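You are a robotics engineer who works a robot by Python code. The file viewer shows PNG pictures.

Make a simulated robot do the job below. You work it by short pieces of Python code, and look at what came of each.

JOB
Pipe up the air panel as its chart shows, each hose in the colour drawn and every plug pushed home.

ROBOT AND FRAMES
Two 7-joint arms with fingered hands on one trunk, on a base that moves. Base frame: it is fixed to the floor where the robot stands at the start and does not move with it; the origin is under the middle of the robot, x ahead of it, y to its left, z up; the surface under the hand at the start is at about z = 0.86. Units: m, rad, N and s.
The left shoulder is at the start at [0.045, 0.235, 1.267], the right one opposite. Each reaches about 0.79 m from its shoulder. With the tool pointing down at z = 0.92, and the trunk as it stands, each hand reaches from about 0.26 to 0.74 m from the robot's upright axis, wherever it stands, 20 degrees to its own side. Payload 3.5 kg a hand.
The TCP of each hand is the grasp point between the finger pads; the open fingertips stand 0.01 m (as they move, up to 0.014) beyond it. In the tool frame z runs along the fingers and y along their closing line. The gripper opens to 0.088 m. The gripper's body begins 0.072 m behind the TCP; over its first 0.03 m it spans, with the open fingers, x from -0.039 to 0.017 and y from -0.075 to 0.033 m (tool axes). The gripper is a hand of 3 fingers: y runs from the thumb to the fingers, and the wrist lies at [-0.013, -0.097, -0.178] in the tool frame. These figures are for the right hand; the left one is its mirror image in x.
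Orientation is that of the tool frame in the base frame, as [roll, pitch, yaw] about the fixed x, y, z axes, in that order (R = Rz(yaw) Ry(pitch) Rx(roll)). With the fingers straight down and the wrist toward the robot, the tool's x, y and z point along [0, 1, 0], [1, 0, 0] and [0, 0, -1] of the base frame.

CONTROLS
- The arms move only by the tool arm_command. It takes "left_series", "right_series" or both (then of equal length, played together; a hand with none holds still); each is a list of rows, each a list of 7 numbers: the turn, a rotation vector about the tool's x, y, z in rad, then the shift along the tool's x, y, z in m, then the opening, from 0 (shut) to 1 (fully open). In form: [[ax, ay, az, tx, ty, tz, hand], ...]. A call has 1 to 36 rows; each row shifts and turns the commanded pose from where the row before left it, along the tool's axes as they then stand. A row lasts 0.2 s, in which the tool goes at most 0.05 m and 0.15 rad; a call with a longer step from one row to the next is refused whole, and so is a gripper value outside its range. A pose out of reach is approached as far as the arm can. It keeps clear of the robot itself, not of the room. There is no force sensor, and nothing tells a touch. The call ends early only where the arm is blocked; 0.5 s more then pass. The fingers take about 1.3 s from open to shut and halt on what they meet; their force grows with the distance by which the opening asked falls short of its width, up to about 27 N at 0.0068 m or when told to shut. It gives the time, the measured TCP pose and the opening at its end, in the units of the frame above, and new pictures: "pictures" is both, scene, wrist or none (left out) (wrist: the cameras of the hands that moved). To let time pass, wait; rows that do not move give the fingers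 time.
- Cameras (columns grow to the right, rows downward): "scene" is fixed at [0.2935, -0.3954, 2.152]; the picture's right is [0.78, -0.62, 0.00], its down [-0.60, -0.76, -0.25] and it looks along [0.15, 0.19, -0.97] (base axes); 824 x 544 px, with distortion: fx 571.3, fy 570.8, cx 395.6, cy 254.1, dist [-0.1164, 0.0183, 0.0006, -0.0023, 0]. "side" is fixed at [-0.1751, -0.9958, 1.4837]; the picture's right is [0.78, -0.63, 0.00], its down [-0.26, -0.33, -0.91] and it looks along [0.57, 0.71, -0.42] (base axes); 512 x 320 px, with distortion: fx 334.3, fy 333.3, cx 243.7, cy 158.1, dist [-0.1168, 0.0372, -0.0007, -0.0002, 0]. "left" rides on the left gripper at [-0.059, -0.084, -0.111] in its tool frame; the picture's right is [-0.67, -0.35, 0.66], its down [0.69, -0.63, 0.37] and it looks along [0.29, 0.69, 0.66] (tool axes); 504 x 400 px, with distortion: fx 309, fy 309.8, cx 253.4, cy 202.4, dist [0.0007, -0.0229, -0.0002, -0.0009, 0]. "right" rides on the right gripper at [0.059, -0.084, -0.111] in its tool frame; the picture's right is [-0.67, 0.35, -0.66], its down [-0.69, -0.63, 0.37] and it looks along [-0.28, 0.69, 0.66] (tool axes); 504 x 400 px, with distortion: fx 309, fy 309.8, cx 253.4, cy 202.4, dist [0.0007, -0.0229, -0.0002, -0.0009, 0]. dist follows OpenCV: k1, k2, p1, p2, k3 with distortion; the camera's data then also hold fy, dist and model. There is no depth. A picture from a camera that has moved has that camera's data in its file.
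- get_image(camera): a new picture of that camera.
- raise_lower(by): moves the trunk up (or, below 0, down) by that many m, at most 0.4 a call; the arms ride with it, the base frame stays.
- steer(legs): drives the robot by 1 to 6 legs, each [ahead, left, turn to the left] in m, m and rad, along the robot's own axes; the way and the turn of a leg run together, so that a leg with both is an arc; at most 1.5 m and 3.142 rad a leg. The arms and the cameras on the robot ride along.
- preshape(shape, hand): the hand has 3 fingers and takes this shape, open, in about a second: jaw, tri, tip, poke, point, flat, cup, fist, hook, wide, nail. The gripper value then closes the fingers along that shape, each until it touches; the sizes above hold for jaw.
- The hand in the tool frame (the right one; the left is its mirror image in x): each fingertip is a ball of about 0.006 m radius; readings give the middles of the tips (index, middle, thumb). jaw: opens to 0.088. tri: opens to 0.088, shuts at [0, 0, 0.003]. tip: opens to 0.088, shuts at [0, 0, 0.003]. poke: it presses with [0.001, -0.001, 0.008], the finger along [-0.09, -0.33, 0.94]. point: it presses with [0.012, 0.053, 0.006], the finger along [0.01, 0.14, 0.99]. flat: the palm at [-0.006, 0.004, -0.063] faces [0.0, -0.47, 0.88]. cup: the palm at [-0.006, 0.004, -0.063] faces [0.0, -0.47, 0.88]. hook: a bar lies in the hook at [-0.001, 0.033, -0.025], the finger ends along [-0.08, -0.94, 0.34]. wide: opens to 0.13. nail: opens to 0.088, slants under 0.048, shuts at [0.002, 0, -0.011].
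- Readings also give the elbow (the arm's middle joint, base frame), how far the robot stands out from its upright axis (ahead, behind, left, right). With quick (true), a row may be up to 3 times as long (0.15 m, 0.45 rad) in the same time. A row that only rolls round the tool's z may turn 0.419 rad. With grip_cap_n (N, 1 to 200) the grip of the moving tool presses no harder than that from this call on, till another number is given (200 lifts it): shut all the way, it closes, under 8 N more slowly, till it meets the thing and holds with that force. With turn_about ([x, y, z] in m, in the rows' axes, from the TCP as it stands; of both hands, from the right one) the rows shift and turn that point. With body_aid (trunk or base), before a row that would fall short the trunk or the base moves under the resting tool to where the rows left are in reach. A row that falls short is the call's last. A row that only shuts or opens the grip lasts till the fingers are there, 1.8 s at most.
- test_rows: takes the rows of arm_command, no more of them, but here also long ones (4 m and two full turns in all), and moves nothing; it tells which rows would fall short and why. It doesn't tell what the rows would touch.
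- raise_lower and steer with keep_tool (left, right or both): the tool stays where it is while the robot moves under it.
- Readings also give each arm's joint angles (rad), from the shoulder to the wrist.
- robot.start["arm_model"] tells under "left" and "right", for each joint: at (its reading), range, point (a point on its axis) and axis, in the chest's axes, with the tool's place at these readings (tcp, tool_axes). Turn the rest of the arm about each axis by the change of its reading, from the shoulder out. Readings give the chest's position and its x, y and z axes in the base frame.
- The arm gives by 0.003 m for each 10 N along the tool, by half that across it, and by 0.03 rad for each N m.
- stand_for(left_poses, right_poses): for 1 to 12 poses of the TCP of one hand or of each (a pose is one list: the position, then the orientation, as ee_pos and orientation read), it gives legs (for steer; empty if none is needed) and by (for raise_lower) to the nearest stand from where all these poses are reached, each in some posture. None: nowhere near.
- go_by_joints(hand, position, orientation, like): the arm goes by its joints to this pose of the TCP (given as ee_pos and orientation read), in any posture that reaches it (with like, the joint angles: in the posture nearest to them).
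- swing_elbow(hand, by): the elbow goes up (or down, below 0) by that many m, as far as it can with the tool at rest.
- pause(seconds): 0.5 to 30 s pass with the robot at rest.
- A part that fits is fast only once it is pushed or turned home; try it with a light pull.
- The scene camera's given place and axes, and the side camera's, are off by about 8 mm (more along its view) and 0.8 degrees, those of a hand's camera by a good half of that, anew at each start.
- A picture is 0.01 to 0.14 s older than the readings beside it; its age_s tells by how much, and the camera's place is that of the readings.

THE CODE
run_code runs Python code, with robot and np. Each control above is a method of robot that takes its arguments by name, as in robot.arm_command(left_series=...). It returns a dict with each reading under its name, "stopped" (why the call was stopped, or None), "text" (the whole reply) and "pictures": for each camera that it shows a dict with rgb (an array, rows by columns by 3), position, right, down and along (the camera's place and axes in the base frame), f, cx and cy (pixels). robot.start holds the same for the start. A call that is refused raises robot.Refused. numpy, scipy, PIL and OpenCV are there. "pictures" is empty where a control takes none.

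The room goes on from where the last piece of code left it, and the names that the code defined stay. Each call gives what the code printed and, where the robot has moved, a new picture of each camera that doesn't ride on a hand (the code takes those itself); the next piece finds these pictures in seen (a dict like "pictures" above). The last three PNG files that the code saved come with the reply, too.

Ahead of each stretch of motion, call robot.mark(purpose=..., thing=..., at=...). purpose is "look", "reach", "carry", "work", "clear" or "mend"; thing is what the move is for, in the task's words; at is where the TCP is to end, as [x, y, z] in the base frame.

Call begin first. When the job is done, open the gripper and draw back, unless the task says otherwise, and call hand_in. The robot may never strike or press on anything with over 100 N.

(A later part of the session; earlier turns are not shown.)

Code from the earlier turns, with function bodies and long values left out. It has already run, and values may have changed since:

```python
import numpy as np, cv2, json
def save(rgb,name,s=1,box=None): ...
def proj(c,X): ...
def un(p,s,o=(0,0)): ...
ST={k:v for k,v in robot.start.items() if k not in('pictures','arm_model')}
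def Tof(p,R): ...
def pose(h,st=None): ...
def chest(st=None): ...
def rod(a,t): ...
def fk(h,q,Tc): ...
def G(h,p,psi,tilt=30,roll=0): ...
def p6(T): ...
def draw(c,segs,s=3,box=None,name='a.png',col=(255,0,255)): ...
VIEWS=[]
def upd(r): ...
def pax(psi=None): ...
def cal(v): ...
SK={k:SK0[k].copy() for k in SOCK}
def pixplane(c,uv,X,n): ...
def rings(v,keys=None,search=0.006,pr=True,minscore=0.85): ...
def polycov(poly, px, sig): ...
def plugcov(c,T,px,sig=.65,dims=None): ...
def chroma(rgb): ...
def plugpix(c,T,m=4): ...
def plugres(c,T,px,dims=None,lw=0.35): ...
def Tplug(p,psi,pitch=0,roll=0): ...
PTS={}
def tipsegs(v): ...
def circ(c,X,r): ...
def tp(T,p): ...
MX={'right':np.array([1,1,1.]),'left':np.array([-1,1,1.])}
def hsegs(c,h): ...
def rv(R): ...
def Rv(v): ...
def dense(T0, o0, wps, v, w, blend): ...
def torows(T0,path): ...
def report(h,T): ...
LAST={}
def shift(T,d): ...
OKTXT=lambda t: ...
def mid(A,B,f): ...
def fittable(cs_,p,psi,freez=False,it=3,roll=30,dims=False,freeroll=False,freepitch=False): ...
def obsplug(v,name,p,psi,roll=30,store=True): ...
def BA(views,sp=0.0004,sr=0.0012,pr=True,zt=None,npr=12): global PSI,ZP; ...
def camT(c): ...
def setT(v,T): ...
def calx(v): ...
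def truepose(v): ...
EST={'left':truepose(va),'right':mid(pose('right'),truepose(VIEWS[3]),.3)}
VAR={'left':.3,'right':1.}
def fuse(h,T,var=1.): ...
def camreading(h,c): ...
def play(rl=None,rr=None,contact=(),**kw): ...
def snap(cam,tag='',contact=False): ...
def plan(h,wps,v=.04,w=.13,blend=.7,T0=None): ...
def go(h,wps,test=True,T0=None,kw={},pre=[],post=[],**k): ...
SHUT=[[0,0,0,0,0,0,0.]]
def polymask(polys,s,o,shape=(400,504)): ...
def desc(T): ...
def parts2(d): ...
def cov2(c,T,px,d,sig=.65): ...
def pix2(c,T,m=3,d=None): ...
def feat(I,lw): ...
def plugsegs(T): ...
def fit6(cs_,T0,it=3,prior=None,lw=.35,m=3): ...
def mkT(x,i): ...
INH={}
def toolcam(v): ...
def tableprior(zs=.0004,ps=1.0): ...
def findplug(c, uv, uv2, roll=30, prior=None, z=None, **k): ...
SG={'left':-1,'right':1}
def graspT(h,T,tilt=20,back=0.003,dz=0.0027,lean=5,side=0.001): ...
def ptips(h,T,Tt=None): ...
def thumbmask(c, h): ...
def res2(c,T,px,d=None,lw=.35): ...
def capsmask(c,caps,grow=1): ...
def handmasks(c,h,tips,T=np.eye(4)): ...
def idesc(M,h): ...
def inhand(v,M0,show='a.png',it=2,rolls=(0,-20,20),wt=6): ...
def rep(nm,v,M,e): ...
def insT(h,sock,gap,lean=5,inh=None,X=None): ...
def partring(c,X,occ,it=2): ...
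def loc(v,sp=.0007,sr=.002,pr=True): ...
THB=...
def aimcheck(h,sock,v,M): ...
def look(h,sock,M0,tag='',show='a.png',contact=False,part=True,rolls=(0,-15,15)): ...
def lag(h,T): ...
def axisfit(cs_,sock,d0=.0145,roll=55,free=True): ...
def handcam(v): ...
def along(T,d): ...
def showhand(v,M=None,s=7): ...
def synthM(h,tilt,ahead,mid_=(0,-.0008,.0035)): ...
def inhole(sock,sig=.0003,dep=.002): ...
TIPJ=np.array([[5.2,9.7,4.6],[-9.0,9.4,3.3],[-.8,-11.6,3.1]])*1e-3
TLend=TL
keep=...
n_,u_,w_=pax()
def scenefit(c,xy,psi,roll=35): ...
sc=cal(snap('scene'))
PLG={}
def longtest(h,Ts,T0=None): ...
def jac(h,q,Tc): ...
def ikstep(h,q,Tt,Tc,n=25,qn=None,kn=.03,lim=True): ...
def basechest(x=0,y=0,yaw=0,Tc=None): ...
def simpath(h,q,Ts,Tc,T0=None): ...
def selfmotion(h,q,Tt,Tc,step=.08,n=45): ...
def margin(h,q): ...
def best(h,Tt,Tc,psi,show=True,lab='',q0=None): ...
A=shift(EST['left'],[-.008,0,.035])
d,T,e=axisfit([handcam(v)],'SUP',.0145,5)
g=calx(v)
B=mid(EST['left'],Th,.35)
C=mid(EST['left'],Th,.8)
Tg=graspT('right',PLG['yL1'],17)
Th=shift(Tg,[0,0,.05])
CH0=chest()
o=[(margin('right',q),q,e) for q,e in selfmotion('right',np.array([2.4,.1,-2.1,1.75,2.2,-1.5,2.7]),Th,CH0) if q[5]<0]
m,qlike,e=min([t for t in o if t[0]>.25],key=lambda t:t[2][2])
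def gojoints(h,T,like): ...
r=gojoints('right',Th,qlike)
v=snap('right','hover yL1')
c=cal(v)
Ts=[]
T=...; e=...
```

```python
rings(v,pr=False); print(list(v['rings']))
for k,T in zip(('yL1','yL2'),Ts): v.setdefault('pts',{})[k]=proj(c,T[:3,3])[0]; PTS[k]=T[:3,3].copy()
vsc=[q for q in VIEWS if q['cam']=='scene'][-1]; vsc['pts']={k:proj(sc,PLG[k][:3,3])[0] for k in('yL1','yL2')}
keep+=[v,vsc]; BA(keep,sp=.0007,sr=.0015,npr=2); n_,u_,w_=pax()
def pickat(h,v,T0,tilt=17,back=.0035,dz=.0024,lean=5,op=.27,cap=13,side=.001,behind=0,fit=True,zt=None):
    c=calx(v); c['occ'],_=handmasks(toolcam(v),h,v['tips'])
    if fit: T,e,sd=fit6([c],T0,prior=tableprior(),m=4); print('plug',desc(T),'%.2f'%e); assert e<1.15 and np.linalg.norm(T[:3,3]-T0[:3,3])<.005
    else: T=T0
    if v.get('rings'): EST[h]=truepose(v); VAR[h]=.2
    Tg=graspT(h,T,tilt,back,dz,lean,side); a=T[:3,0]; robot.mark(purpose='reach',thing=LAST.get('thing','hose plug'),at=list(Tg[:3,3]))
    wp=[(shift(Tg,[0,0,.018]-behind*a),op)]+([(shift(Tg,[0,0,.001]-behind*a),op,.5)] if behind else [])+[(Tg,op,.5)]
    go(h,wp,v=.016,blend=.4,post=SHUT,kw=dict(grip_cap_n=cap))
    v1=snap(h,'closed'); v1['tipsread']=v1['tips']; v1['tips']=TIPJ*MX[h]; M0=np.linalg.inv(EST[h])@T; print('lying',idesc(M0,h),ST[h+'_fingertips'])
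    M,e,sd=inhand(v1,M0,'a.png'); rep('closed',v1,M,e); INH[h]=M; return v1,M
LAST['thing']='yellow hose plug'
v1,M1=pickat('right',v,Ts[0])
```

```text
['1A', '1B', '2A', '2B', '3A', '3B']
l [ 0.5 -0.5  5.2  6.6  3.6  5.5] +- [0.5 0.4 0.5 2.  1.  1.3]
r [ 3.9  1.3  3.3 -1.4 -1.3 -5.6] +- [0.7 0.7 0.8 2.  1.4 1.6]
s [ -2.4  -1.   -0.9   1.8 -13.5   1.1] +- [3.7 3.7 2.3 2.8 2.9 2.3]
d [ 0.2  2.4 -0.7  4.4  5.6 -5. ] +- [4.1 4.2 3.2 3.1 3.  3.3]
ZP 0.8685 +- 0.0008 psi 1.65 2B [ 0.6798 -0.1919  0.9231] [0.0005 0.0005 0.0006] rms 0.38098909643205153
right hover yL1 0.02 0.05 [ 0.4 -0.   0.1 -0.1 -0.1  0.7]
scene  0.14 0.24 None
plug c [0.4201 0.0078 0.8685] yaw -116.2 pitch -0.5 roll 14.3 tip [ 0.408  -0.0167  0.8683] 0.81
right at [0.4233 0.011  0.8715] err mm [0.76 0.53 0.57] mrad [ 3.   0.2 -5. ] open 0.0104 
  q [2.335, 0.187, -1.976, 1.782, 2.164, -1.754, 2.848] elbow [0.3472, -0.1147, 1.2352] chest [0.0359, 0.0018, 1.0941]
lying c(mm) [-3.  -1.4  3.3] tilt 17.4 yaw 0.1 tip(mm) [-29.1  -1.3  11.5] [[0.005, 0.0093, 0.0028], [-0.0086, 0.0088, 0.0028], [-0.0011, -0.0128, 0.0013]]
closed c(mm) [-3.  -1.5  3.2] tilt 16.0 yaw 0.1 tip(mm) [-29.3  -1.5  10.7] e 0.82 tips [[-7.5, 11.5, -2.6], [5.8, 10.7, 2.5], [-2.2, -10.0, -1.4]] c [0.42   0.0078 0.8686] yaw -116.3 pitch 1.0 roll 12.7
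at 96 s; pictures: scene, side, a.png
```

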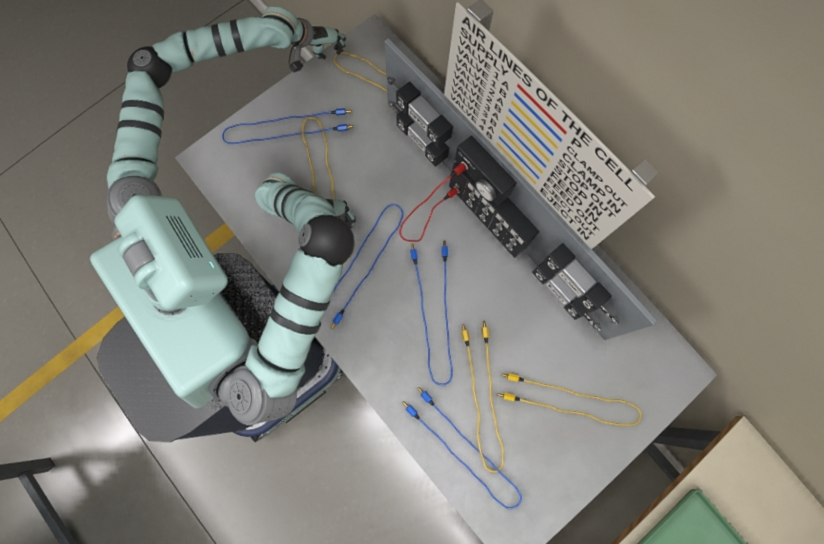

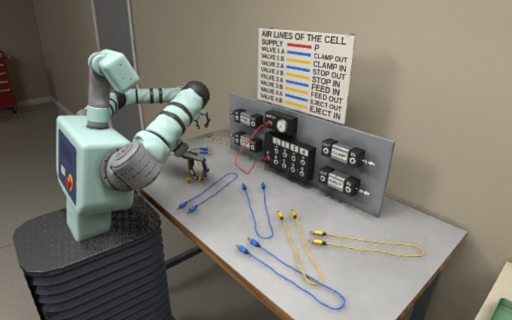

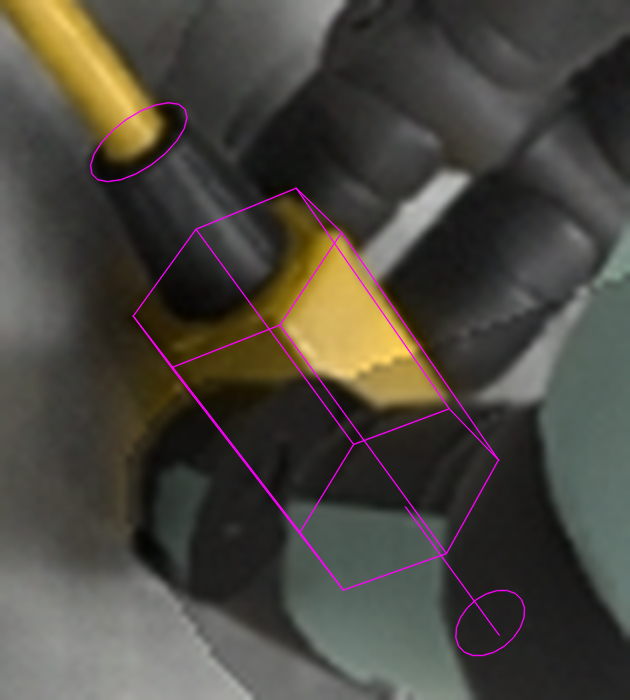

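```python
def tiltM(M,h,d):
    # plug pitched nose-down by d degrees about the grip
    R=rod(np.array([0,1.,0]),np.radians(d)*SG[h]); p=np.array([0,0,.0035]); return Tof(p-R@p,R)@M
def carry(h,sock,lean=5,gap=.008,via=None,dt=4,lift=.04,v=.035,w=.125,test=True,X=None):
    Mx=tiltM(INH[h],h,dt); Ti=insT(h,sock,gap,lean,Mx); n,u,wv=pax()
    robot.mark(purpose='carry',thing=LAST['thing']+' to '+NAME[sock],at=list(Ti[:3,3]))
    A=shift(EST[h],[0,0,lift]); wps=[(A,0,.5)] if lift else []
    for f,p in(via or []):
        B=mid(A,Ti,f); B[:3,3]=p; wps.append((B,0))
    B=mid(A,Ti,.95); B[:3,3]=Ti[:3,3]-n*.025+wv*.004
    go(h,wps+[(B,0),(Ti,0,.45)],v=v,w=w,test=test); return Mx
NAME={'SUP':'SUPPLY','P':'P','CO':'CLAMP OUT','CI':'CLAMP IN','EO':'EJECT OUT','EI':'EJECT IN','FO':'FEED OUT','FI':'FEED IN','SO':'STOP OUT','SI':'STOP IN'}
NAME.update({a+b:'valve %s %s'%(a,b) for a in'1234' for b in'AB'})
print(idesc(tiltM(M1,'right',4),'right'))
Mx=carry('right','SI',lean=8)
print(ST['right_fingertips'])
v,TR,M2=look('right','SI',Mx); draw(calx(v),plugsegs(TR@M2),2,None,'r.png')
```

```text
c(mm) [-3.  -1.5  3.4] tilt 20.0 yaw 0.1 tip(mm) [-28.7  -1.5  12.7]
right at [0.6329 0.0956 0.9432] err mm [ 0.8   1.   -0.16] mrad [-3.6  0.7 -4.4] open 0.0098 
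  q [1.752, 0.497, -1.332, 1.107, 2.121, -0.836, -0.637] elbow [0.3974, -0.2452, 1.113] chest [0.0357, 0.0012, 1.0969]
[[0.005, 0.0093, 0.0028], [-0.0092, 0.0086, 0.0028], [-0.0003, -0.012, 0.0025]]
in hand c(mm) [-1.4 -1.3  4.5] tilt 26.4 yaw 0.9 tip(mm) [-25.9  -0.9  16.7] e 1.00 tips [[-5.8, 11.4, -1.4], [6.4, 9.9, 5.9], [-1.4, -10.3, -0.4]] c [0.6356 0.0947 0.9391] yaw 3.1 pitch -6.2 roll 2.6 
SI: tip depth -8.7 right -1.9 up -4.9 mm | axis right -1.5 up -6.2 deg
at 101 s; pictures: scene, side, a.png, r.png
```

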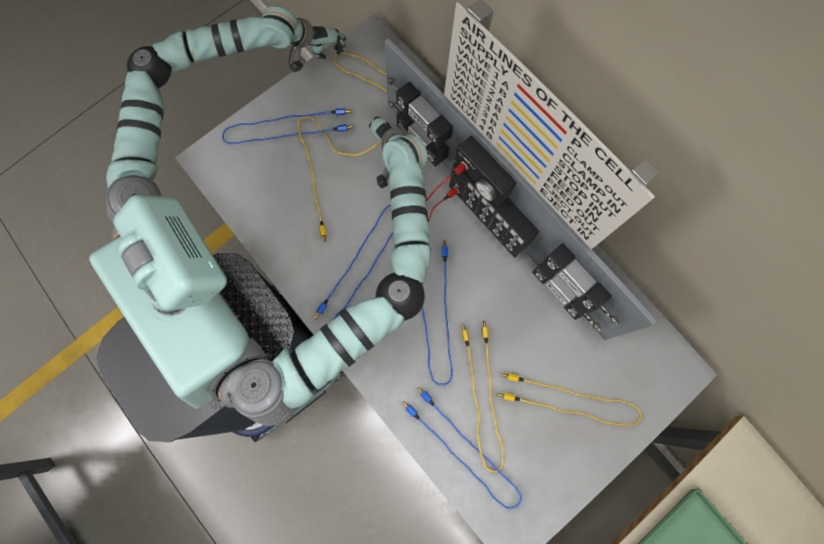

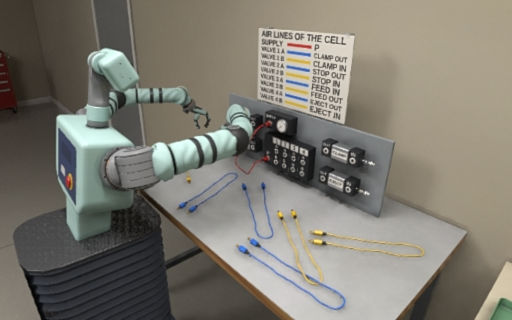

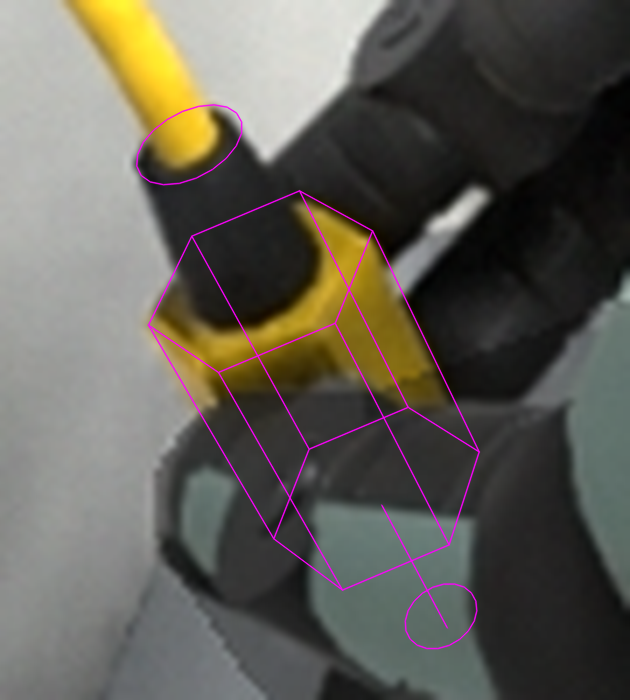

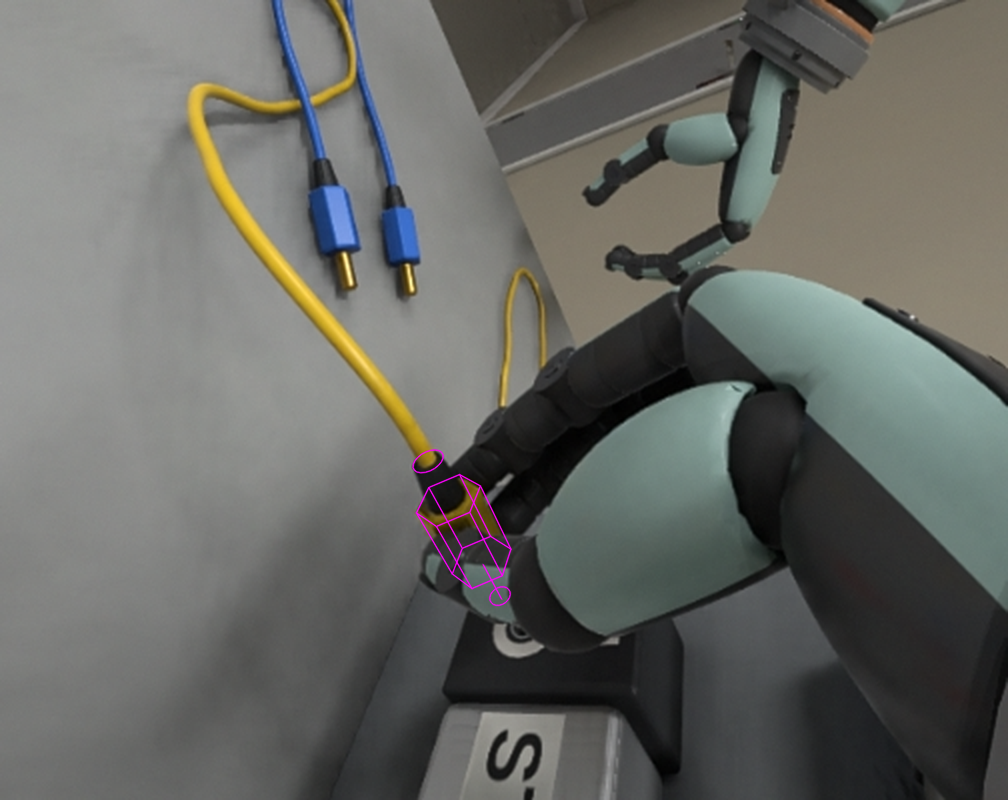

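```python
THB['right']=[(1008,540),(795,562),(606,645),(570,657),(533,645),(517,628),(498,627),(473,620),(438,600),(414,578),(417,555),(435,535),(470,528),(510,530),(540,530),(570,460),(680,380),(1008,380)]
THM={h:polymask([THB[h]],2,(0,0)) for h in THB}
def look(h,sock,M0,tag='',show='a.png',contact=False,part=True,rolls=(0,-15,15),v=None):
    if v is None: v=snap(h,tag or sock,contact); v['tipsread']=v['tips']; v['tips']=TIPJ*MX[h]; rings(v,pr=False)
    sp,sr=(.002,.005) if contact else (.0008,.002)
    T=loc(v,sp,sr,pr=False)
    if part and sock not in v['rings']:
        p=partring(calx(v),SK[sock],THM[h])
        if p and p['rms']<.1 and p['frac']>.2 and np.linalg.norm(p['X']-SK[sock])<.003:
            print('own ring off by',np.round((p['X']-SK[sock])*1e3,2),'frac %.2f rms %.3f'%(p['frac'],p['rms'])); v['rings'][sock]=p['uv']; v['rw']={sock:.35}
    T=loc(v,sp,sr)
    M,e,sd=inhand(v,M0,show,rolls=rolls); rep('in hand',v,M,e); aimcheck(h,sock,v,M); return v,T,M
v,TR,M2=look('right','SI',M2,v=v,rolls=(0,))
g=calx(v); t=np.linspace(0,2*np.pi,40); g['rgb']=np.clip(g['rgb']*1.5,0,255); draw(g,[SK['SI']+r_*(np.outer(np.cos(t),u_)+np.outer(np.sin(t),w_)) for r_ in(.0096,.0057)]+plugsegs(TR@M2),8,(200,220,310,345),'b.png')
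s_=snap('scene'); d_=snap('side'); draw(cal(s_),plugsegs(TR@M2),8,(290,100,420,180),'c.png')
```

```text
own ring off by [-0.    0.05 -1.21] frac 0.29 rms 0.076
loc right ['SI'] tcp shift mm [0.39 0.24 0.9 ] rot [ 0.5 -0.7 -0. ] max px 0.08
in hand c(mm) [-1.4 -1.3  4.5] tilt 26.4 yaw 0.9 tip(mm) [-25.9  -0.9  16.7] e 1.01 tips [[-5.8, 11.4, -1.4], [6.4, 9.9, 5.9], [-1.4, -10.3, -0.4]] c [0.6356 0.0947 0.9391] yaw 3.1 pitch -6.2 roll 2.6 
SI: tip depth -8.3 right -2.1 up -4.0 mm | axis right -1.5 up -6.2 deg
at 101 s; pictures: a.png, b.png, c.png
```

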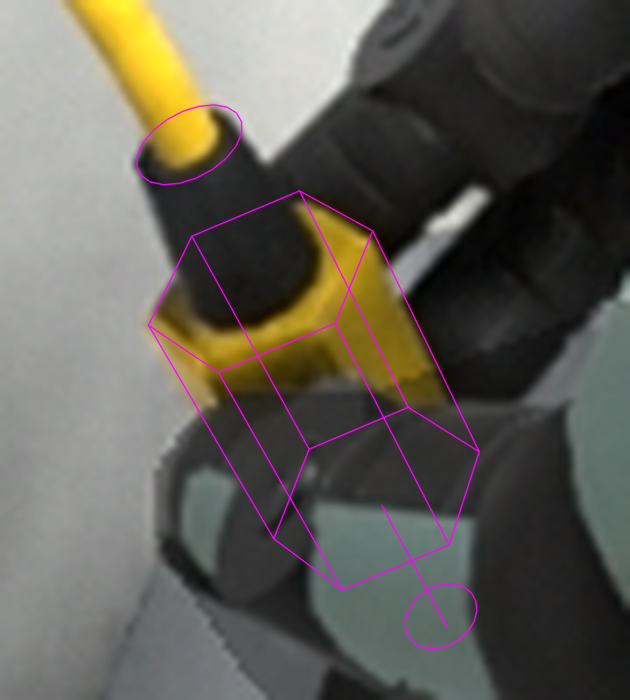

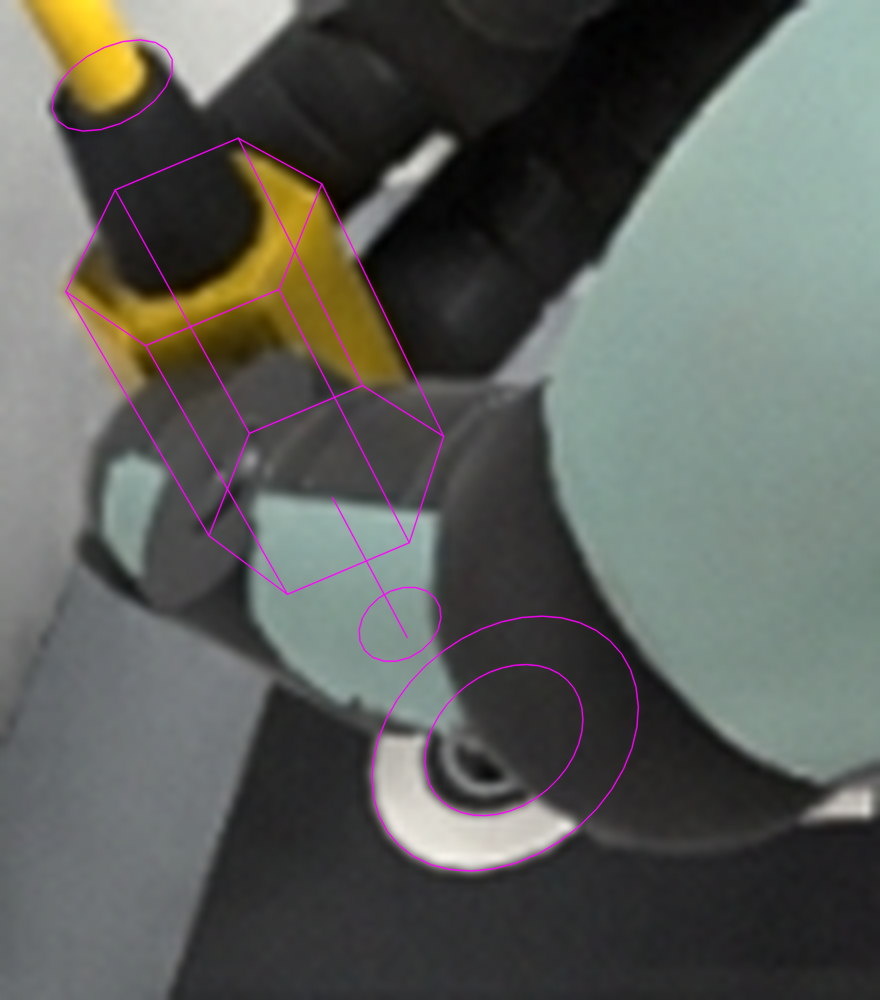

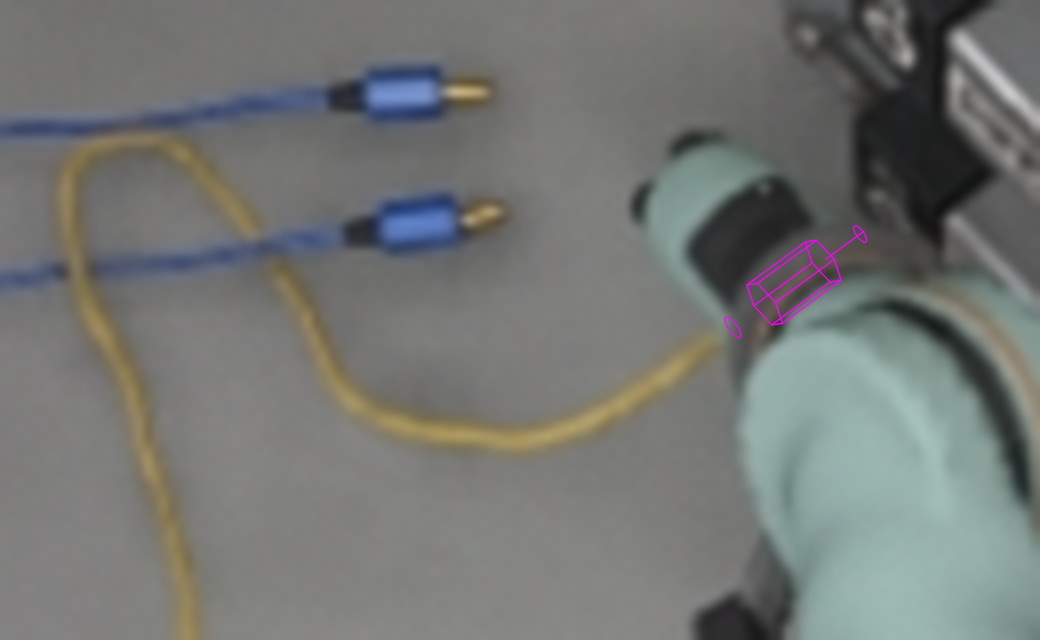

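```python
LEAN={}
def enter(h,sock,T,M,lean,depth=.0065,rolls=(0,)):
    INH[h]=M; EST[h]=T; VAR[h]=.1; LEAN[h]=lean
    robot.mark(purpose='work',thing=LAST['thing']+' into '+NAME[sock],at=list(insT(h,sock,-.015,lean)[:3,3]))
    rows,_=plan(h,[(insT(h,sock,.002,lean),0,1.5),(insT(h,sock,-depth,lean),0)],v=.003,w=.04,blend=.3)
    t=robot.test_rows(**{h+'_series':plan(h,[(insT(h,sock,-.023,lean),0)])[0]})['text']; assert OKTXT(t),t
    play(**{'rl' if h=='left' else 'rr':rows},contact=(h,))
    v,T,M=look(h,sock,M,contact=True,rolls=rolls); lag(h,T); return v,T,M
v,TR,M3=enter('right','SI',TR,M2,8); print(ST['right_fingertips'])
```

```text
in hand c(mm) [-1.  -1.4  4.2] tilt 23.3 yaw -1.4 tip(mm) [-26.1  -2.   15. ] e 1.09 tips [[-5.8, 11.2, -1.3], [6.8, 10.3, 5.4], [-0.3, -10.3, -0.5]] c [0.648  0.0943 0.94  ] yaw -0.9 pitch 2.4 roll 5.3 
SI: tip depth 3.8 right 0.7 up 0.2 mm | axis right 2.5 up 2.4 deg
hand vs command: depth -2.1 right -0.5 up -1.1 mm [-2.2  4.9  3.1]
[[0.0041, 0.0101, 0.0028], [-0.0092, 0.0086, 0.0028], [0.0012, -0.012, 0.0019]]
at 102 s; pictures: scene, side, a.png
```

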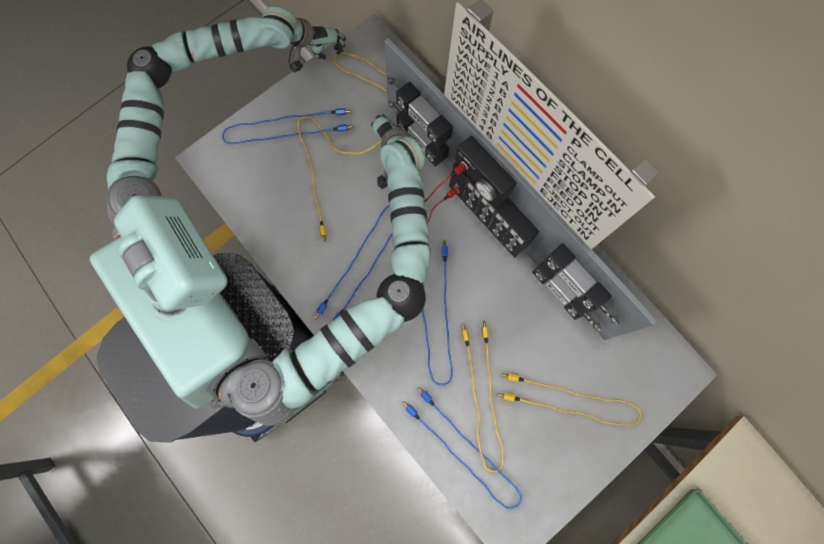

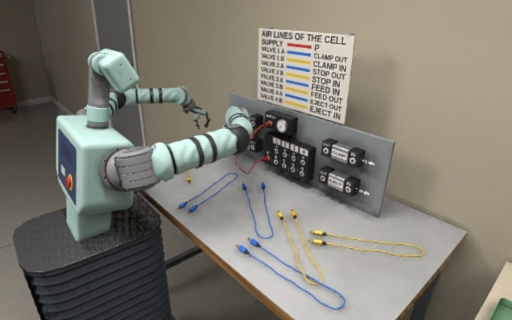

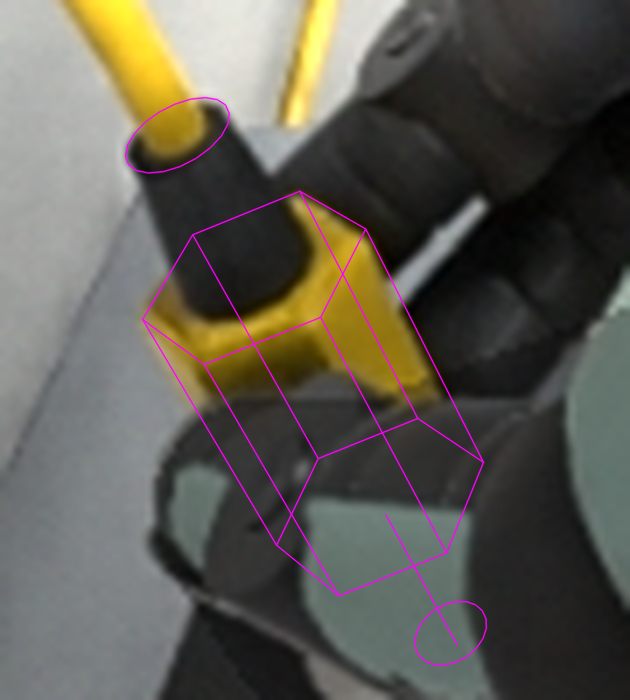

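```python
def push(h,sock,M,more=.0155,dz=-.002,du=None,cap=27):
    n,u,w=pax(); E0=EST[h].copy(); du=(.0008*SG[h]) if du is None else du
    rows,_=plan(h,[(shift(E0,n*more*.55+w*dz*.7+u*du*.7),0),(shift(E0,n*more+w*dz+u*du),0)],v=.003,w=.03,blend=.3)
    play(**{'rl' if h=='left' else 'rr':rows},contact=(h,),grip_cap_n=cap); LAST['comp']=w*dz+u*du
    v,T,M=look(h,sock,M@Tof([-.0015,0,0],np.eye(3)),contact=True,rolls=(0,)); lag(h,T)
    print(ST[h+'_fingertips'],'TCP to face %.1f'%((SK[sock]-T[:3,3])@n*1e3)); return v,T,M
print(SK['SI'])
v,TR,M4=push('right','SI',M3,dz=-.001)
```

```text
[0.6715 0.0945 0.941 ]
in hand c(mm) [ 2.  -1.2  3.2] tilt 25.7 yaw -1.9 tip(mm) [-22.6  -2.1  15. ] e 1.45 tips [[-2.6, 11.0, -1.1], [9.6, 10.1, 6.1], [2.8, -10.4, -0.1]] c [0.6551 0.0941 0.9418] yaw -0.8 pitch -0.1 roll 60.0 
SI: tip depth 10.9 right 1.1 up 0.7 mm | axis right 2.5 up -0.1 deg
hand vs command: depth -7.3 right -0.6 up 2.1 mm [-2.   6.5  7.6]
[[0.0056, 0.009, 0.0029], [-0.0109, 0.0081, 0.0026], [0.0035, -0.0095, 0.0025]] TCP to face 15.9
at 104 s; pictures: scene, side, a.png
```

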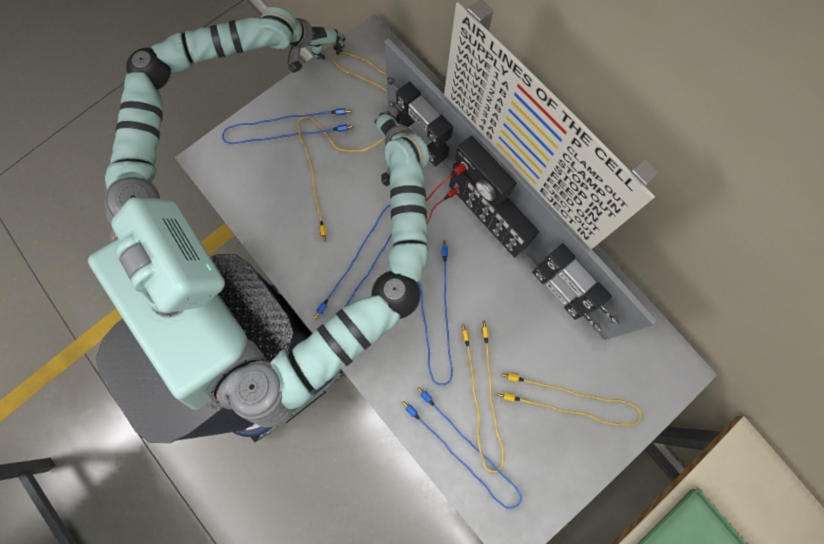

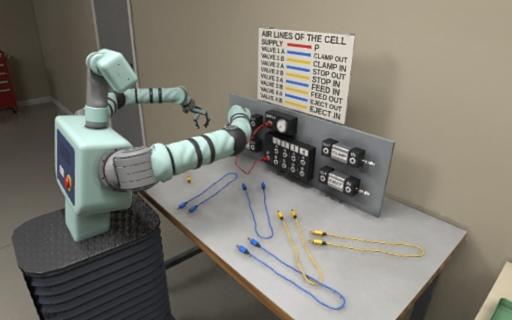

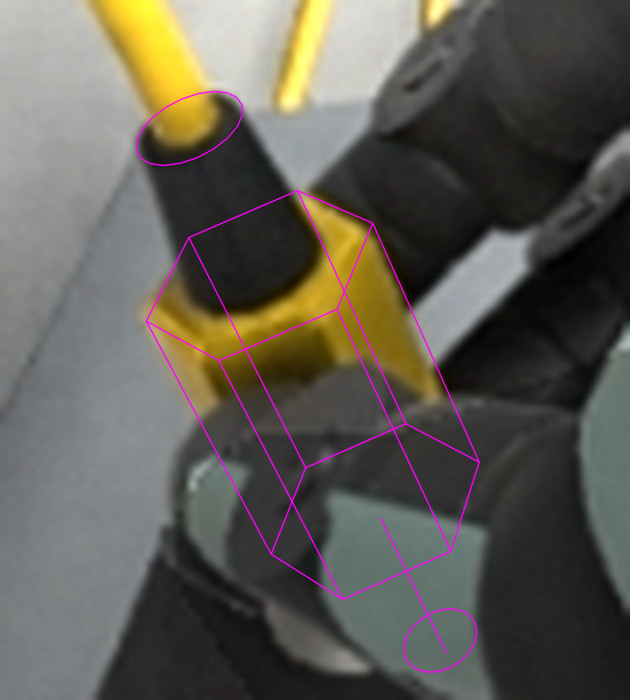

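```python
c0=LAST['comp'].copy()
v,TR,M5=push('right','SI',M4@Tof([.0015,0,0],np.eye(3)),more=.003,dz=-.0012,du=.0005); LAST['comp']+=c0
s_=snap('scene'); draw(cal(s_),plugsegs(TR@M5),14,(365,110,425,165),'c.png')
```

```text
in hand c(mm) [ 2.6 -1.4  2.9] tilt 25.3 yaw -2.5 tip(mm) [-22.1  -2.5  14.6] e 1.53 tips [[-2.1, 11.2, -1.1], [10.2, 10.5, 6.1], [3.6, -10.2, -0.1]] c [0.655  0.0947 0.941 ] yaw -1.1 pitch 0.2 roll 0.4 
SI: tip depth 10.9 right 0.7 up 0.1 mm | axis right 2.7 up 0.2 deg
hand vs command: depth -9.7 right -1.9 up 2.6 mm [-1.4  7.  12.8]
[[0.0056, 0.009, 0.0029], [-0.0109, 0.0081, 0.0026], [0.0028, -0.0106, 0.0015]] TCP to face 15.3
at 104 s; pictures: scene, side, a.png, c.png
```

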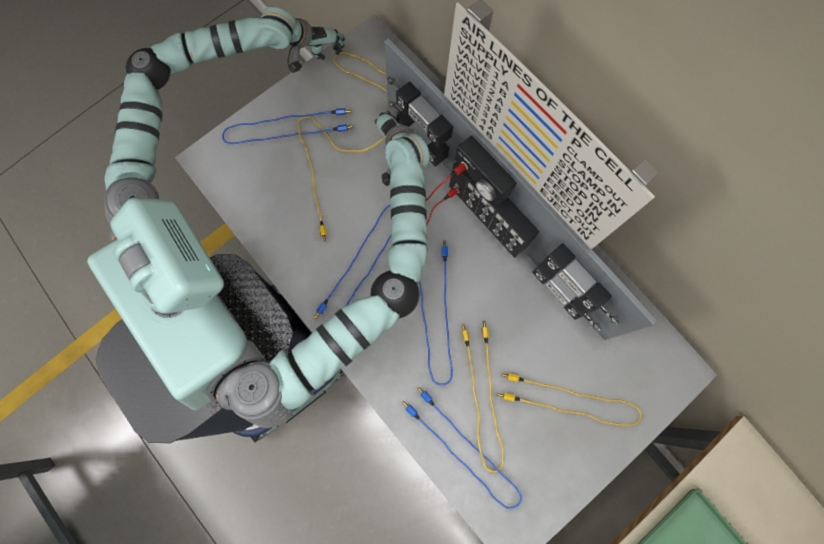

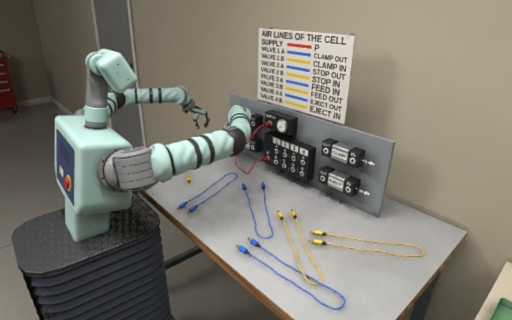

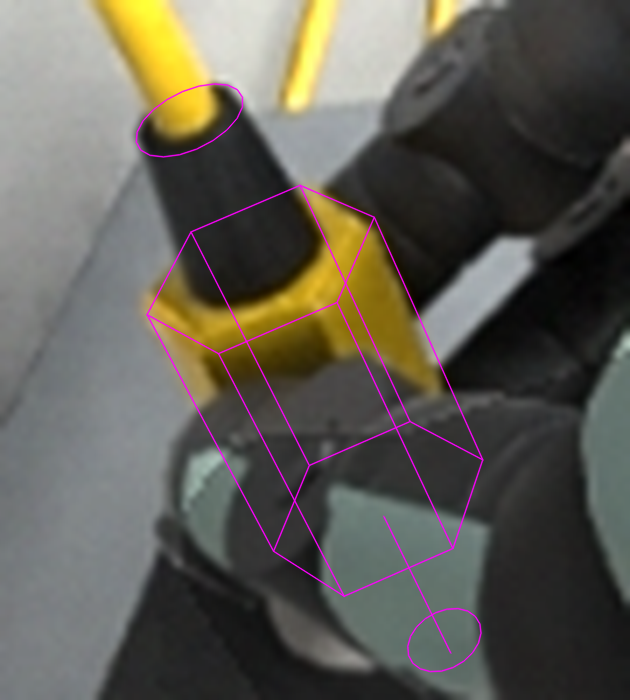

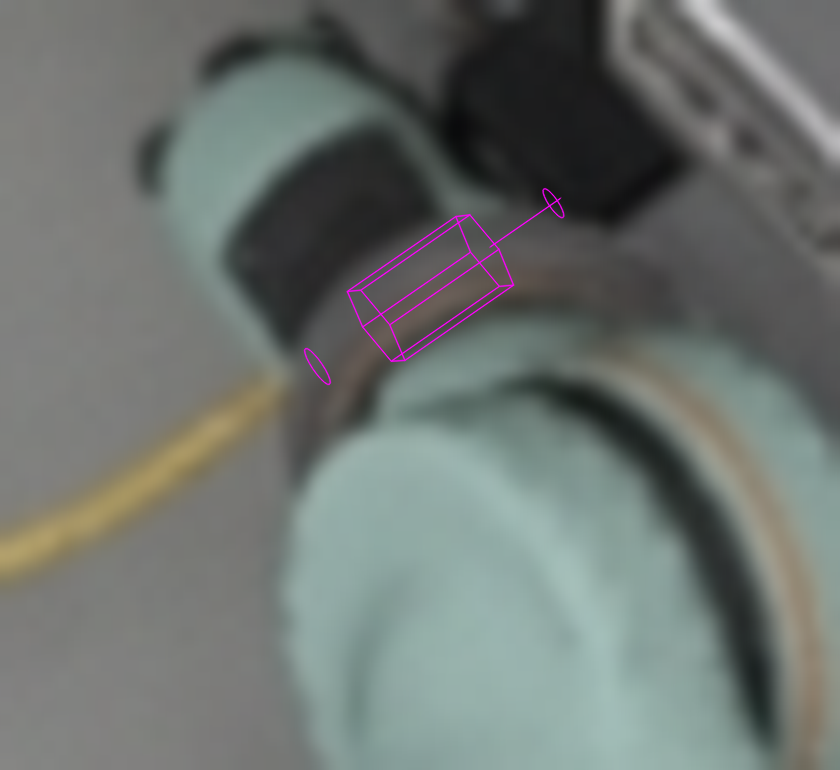

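```python
g=calx(v); g['rgb']=np.clip(g['rgb']*1.6,0,255); t=np.linspace(0,2*np.pi,40)
rg_=lambda k:[SK[k]+r_*(np.outer(np.cos(t),u_)+np.outer(np.sin(t),w_)) for r_ in(.0096,.0057)]
draw(g,rg_('SI')+rg_('SO')+rg_('FI')+plugsegs(TR@M5),6,(150,200,330,400),'a.png')
vpre=[q for q in VIEWS if q['tag']=='SI'][0]
# carry block corners from the view before entry to this view
cp=calx(vpre); X=pixplane(cp,[un(p,2) for p in((444,695),(636,707),(470,615))],SK['SI'],n_); print(X)
draw(g,[x[None] for x in X]+[X[[2,0,1]]],2,None,'b.png')
d_=snap('side'); draw(cal(d_),plugsegs(TR@M5),14,(205,105,275,165),'c.png')
print(v['Tread'][:3,3],v['Tcam'][:3,3],ST['chest position'],ST['robot x, y, heading'])
```

```text
[[0.672  0.0748 0.9225]
 [0.6721 0.0726 0.973 ]
 [0.6714 0.0983 0.9227]]
[0.6564 0.0956 0.945 ] [0.6558 0.0955 0.9449] [0.0302, 0.0018, 1.0943] [0.0032, 0.0025, 0.003]
at 104 s; pictures: a.png, b.png, c.png
```

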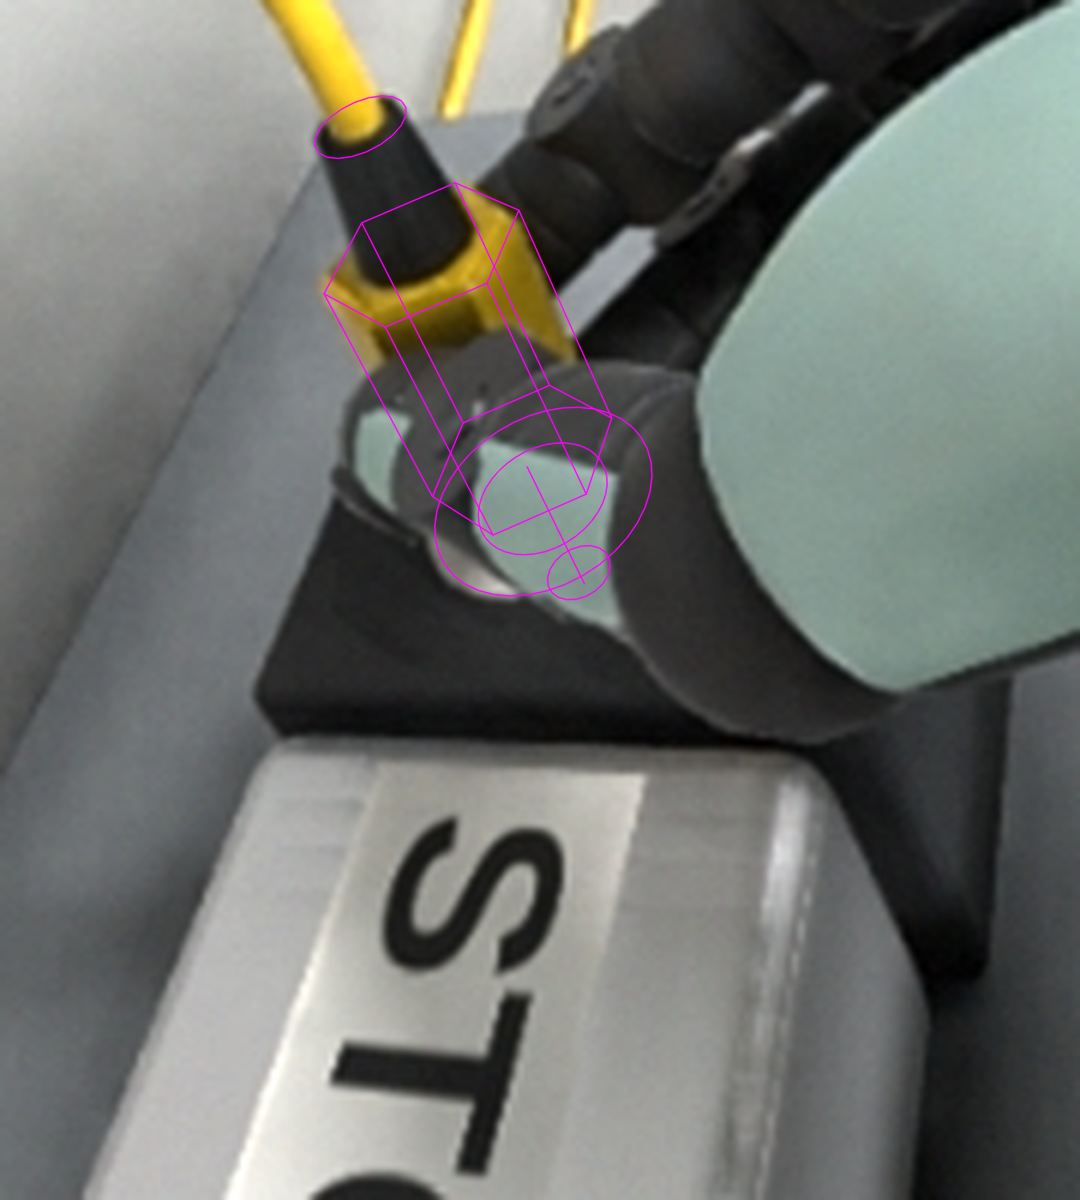

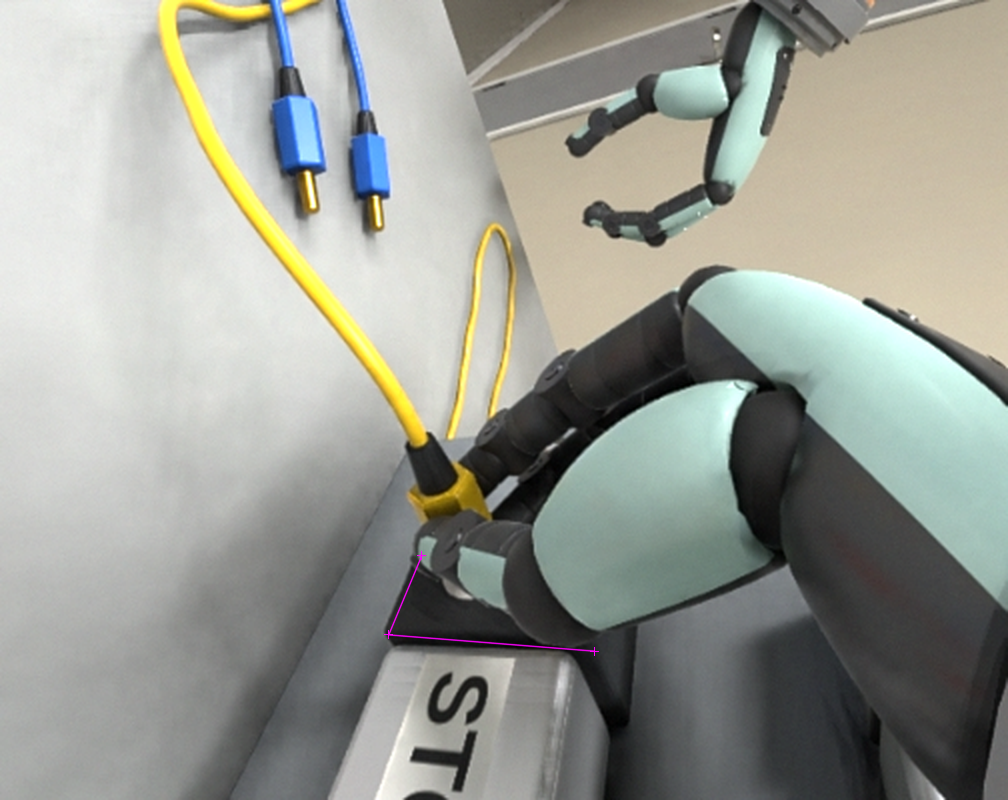

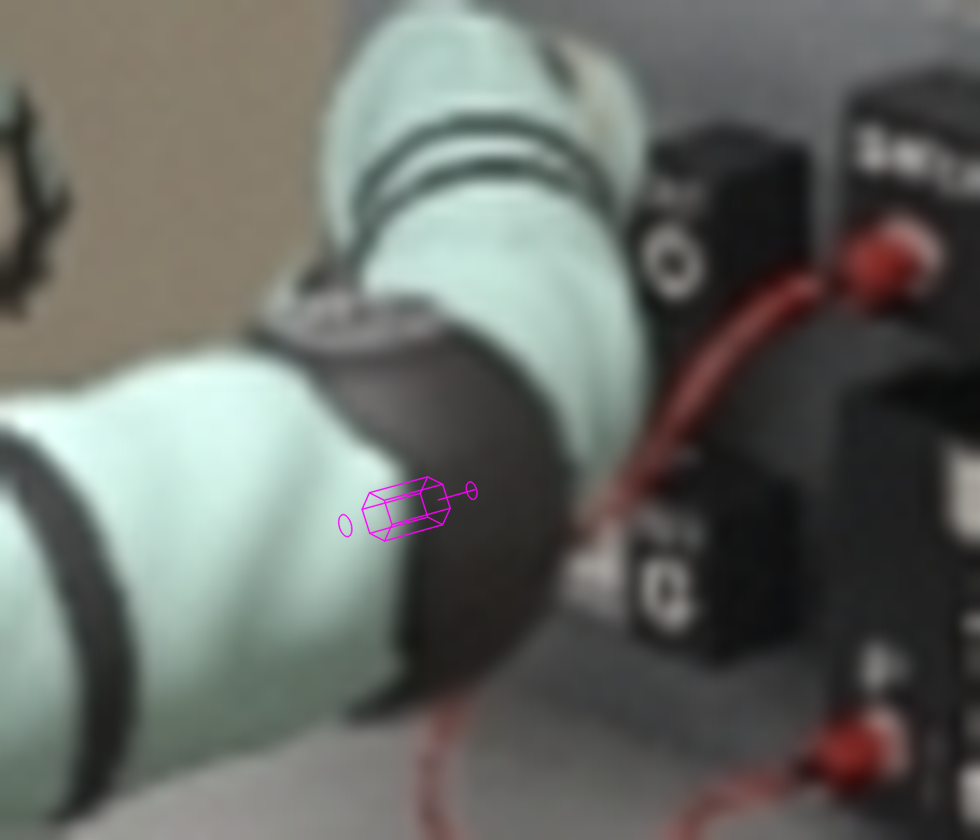

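```python
robot.mark(purpose='mend',thing='yellow plug not yet home in STOP IN',at=list(TR[:3,3]-n_*.008))
rows,_=plan('right',[(shift(EST['right'],-n_*.0125-LAST['comp']+w_*.0005),0)],v=.005,blend=.2); play(rr=rows+[[0,0,0,0,0,0,.27]],contact=('right',))
EST['right']=mid(EST['right'],pose('right'),.3); VAR['right']=.5
Mb=synthM('right',24,.0045,(0,-.001,.0035))
r=go('right',[(insT('right','SI',-.011,8,Mb),.27)],v=.006,w=.06,blend=.3)
v=snap('right','regrip SI'); TR=v['T']; c=handcam(v); d,T,e=axisfit([c],'SI',.011,0); print(d,e,ptips('right',T,TR))
T2,e,sd=fit6([c],T,prior=inhole('SI')); aimcheck('right','SI',v,np.linalg.inv(TR)@T2)
g=dict(c); g['rgb']=np.clip(g['rgb']*1.6,0,255); draw(g,plugsegs(T2)+rg_('SI'),7,(170,200,310,345),'a.png')
```

```text
right at [0.6482 0.0938 0.9442] err mm [-1.01 -0.65 -0.11] mrad [1.8 0.5 1.4] open 0.0238 
  q [1.751, 0.492, -1.332, 1.084, 2.084, -0.789, -0.693] elbow [0.3993, -0.243, 1.1111] chest [0.0369, 0.0009, 1.0942]
10.298278017653404 1.3837056429131123 [[-8.5, 18.4, -1.0], [3.7, 18.4, 5.3], [-5.1, -18.1, -1.3]]
SI: tip depth 12.2 right 0.7 up 0.6 mm | axis right 2.8 up 3.5 deg
at 107 s; pictures: scene, side, a.png
```

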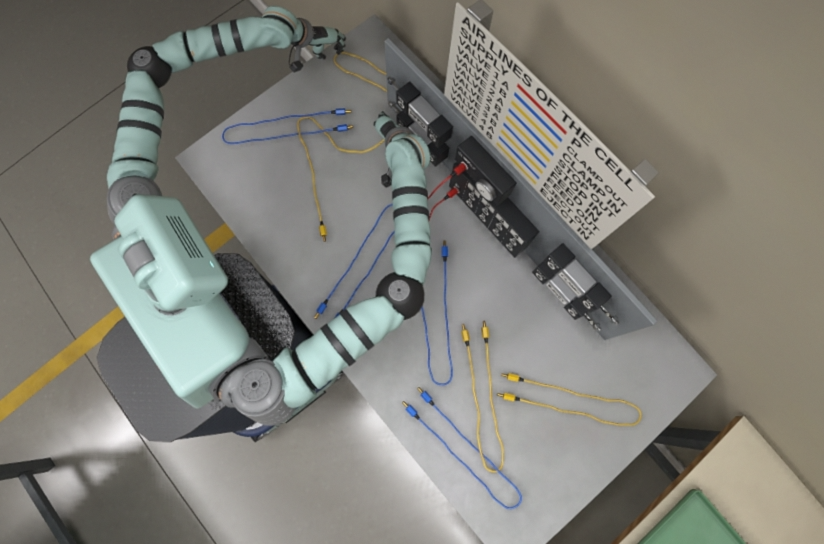

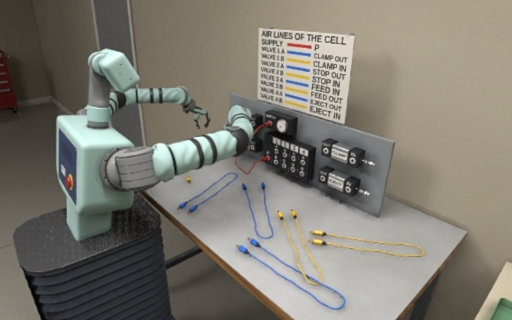

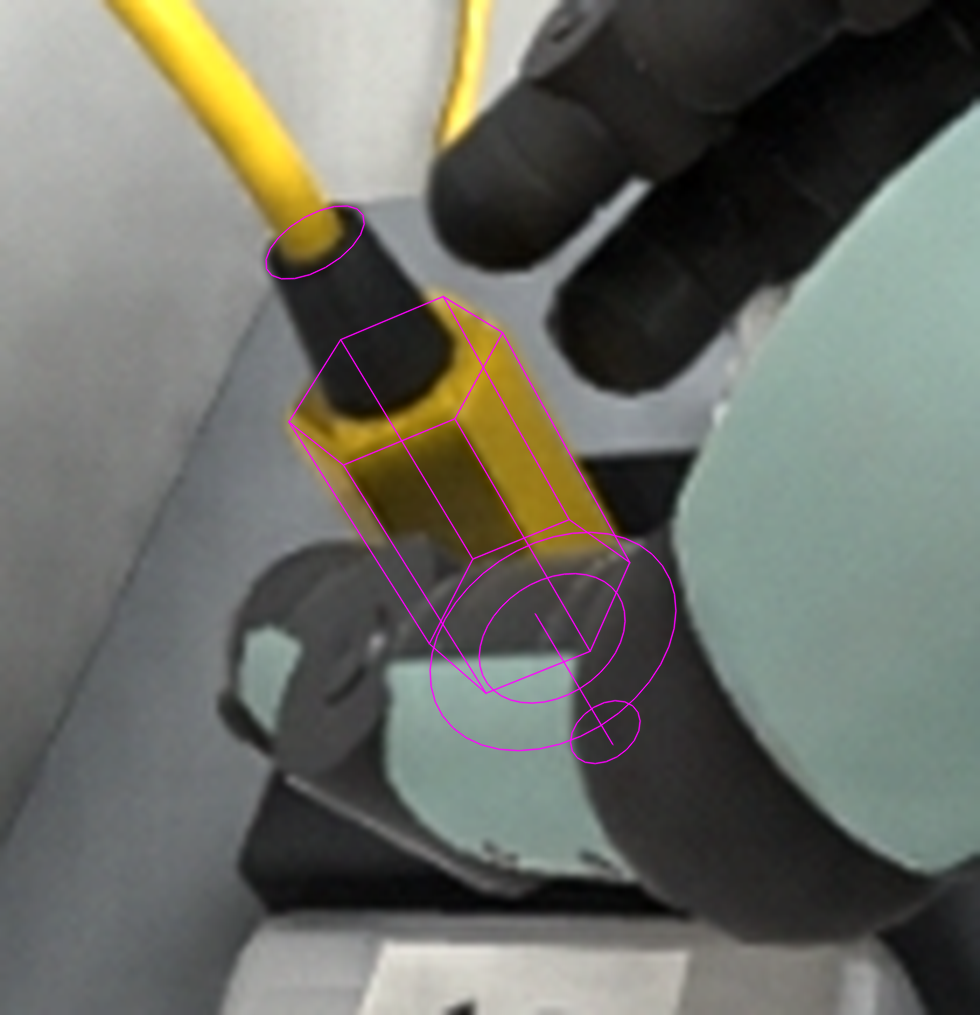

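```python
robot.mark(purpose='work',thing='yellow plug pushed home in STOP IN',at=list(EST['right'][:3,3]+n_*.005))
rows,_=plan('right',[(shift(EST['right'],-w_*.0012+n_*.0005),.24)],v=.005,blend=.1); play(rr=rows+SHUT,contact=('right',),grip_cap_n=27)
v,TR,M=look('right','SI',Mb,contact=True,rolls=(0,)); lag('right',TR)
v,TR,M6=push('right','SI',M,more=.012,dz=-.0015,du=.0014)
```

```text
in hand c(mm) [-3.6 -1.2  2.8] tilt 22.2 yaw 0.9 tip(mm) [-29.   -0.7  13.1] e 1.03 tips [[-7.3, 11.6, -3.5], [5.3, 10.2, 3.0], [-2.7, -10.1, -2.8]] c [0.6544 0.0925 0.9418] yaw 2.4 pitch 1.9 roll 59.9 
SI: tip depth 10.2 right 1.2 up 1.8 mm | axis right -0.7 up 1.9 deg
hand vs command: depth 0.5 right 1.1 up 0.3 mm [ 1.  -0.5  1.2]
in hand c(mm) [-1.8 -1.3  2.4] tilt 21.5 yaw -1.9 tip(mm) [-27.2  -2.2  12.4] e 1.18 tips [[-6.0, 11.4, -3.0], [6.7, 10.6, 3.4], [-0.3, -10.0, -2.4]] c [0.6588 0.0937 0.9419] yaw -0.1 pitch 2.1 roll 57.7 
SI: tip depth 14.7 right 1.4 up 1.9 mm | axis right 1.7 up 2.1 deg
hand vs command: depth -5.1 right -1.4 up 2.4 mm [2.7 1.1 7.5]
[[0.0051, 0.0098, 0.0042], [-0.0087, 0.0092, 0.0018], [0.0013, -0.0099, 0.0019]] TCP to face 15.2
at 110 s; pictures: scene, side, a.png
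```

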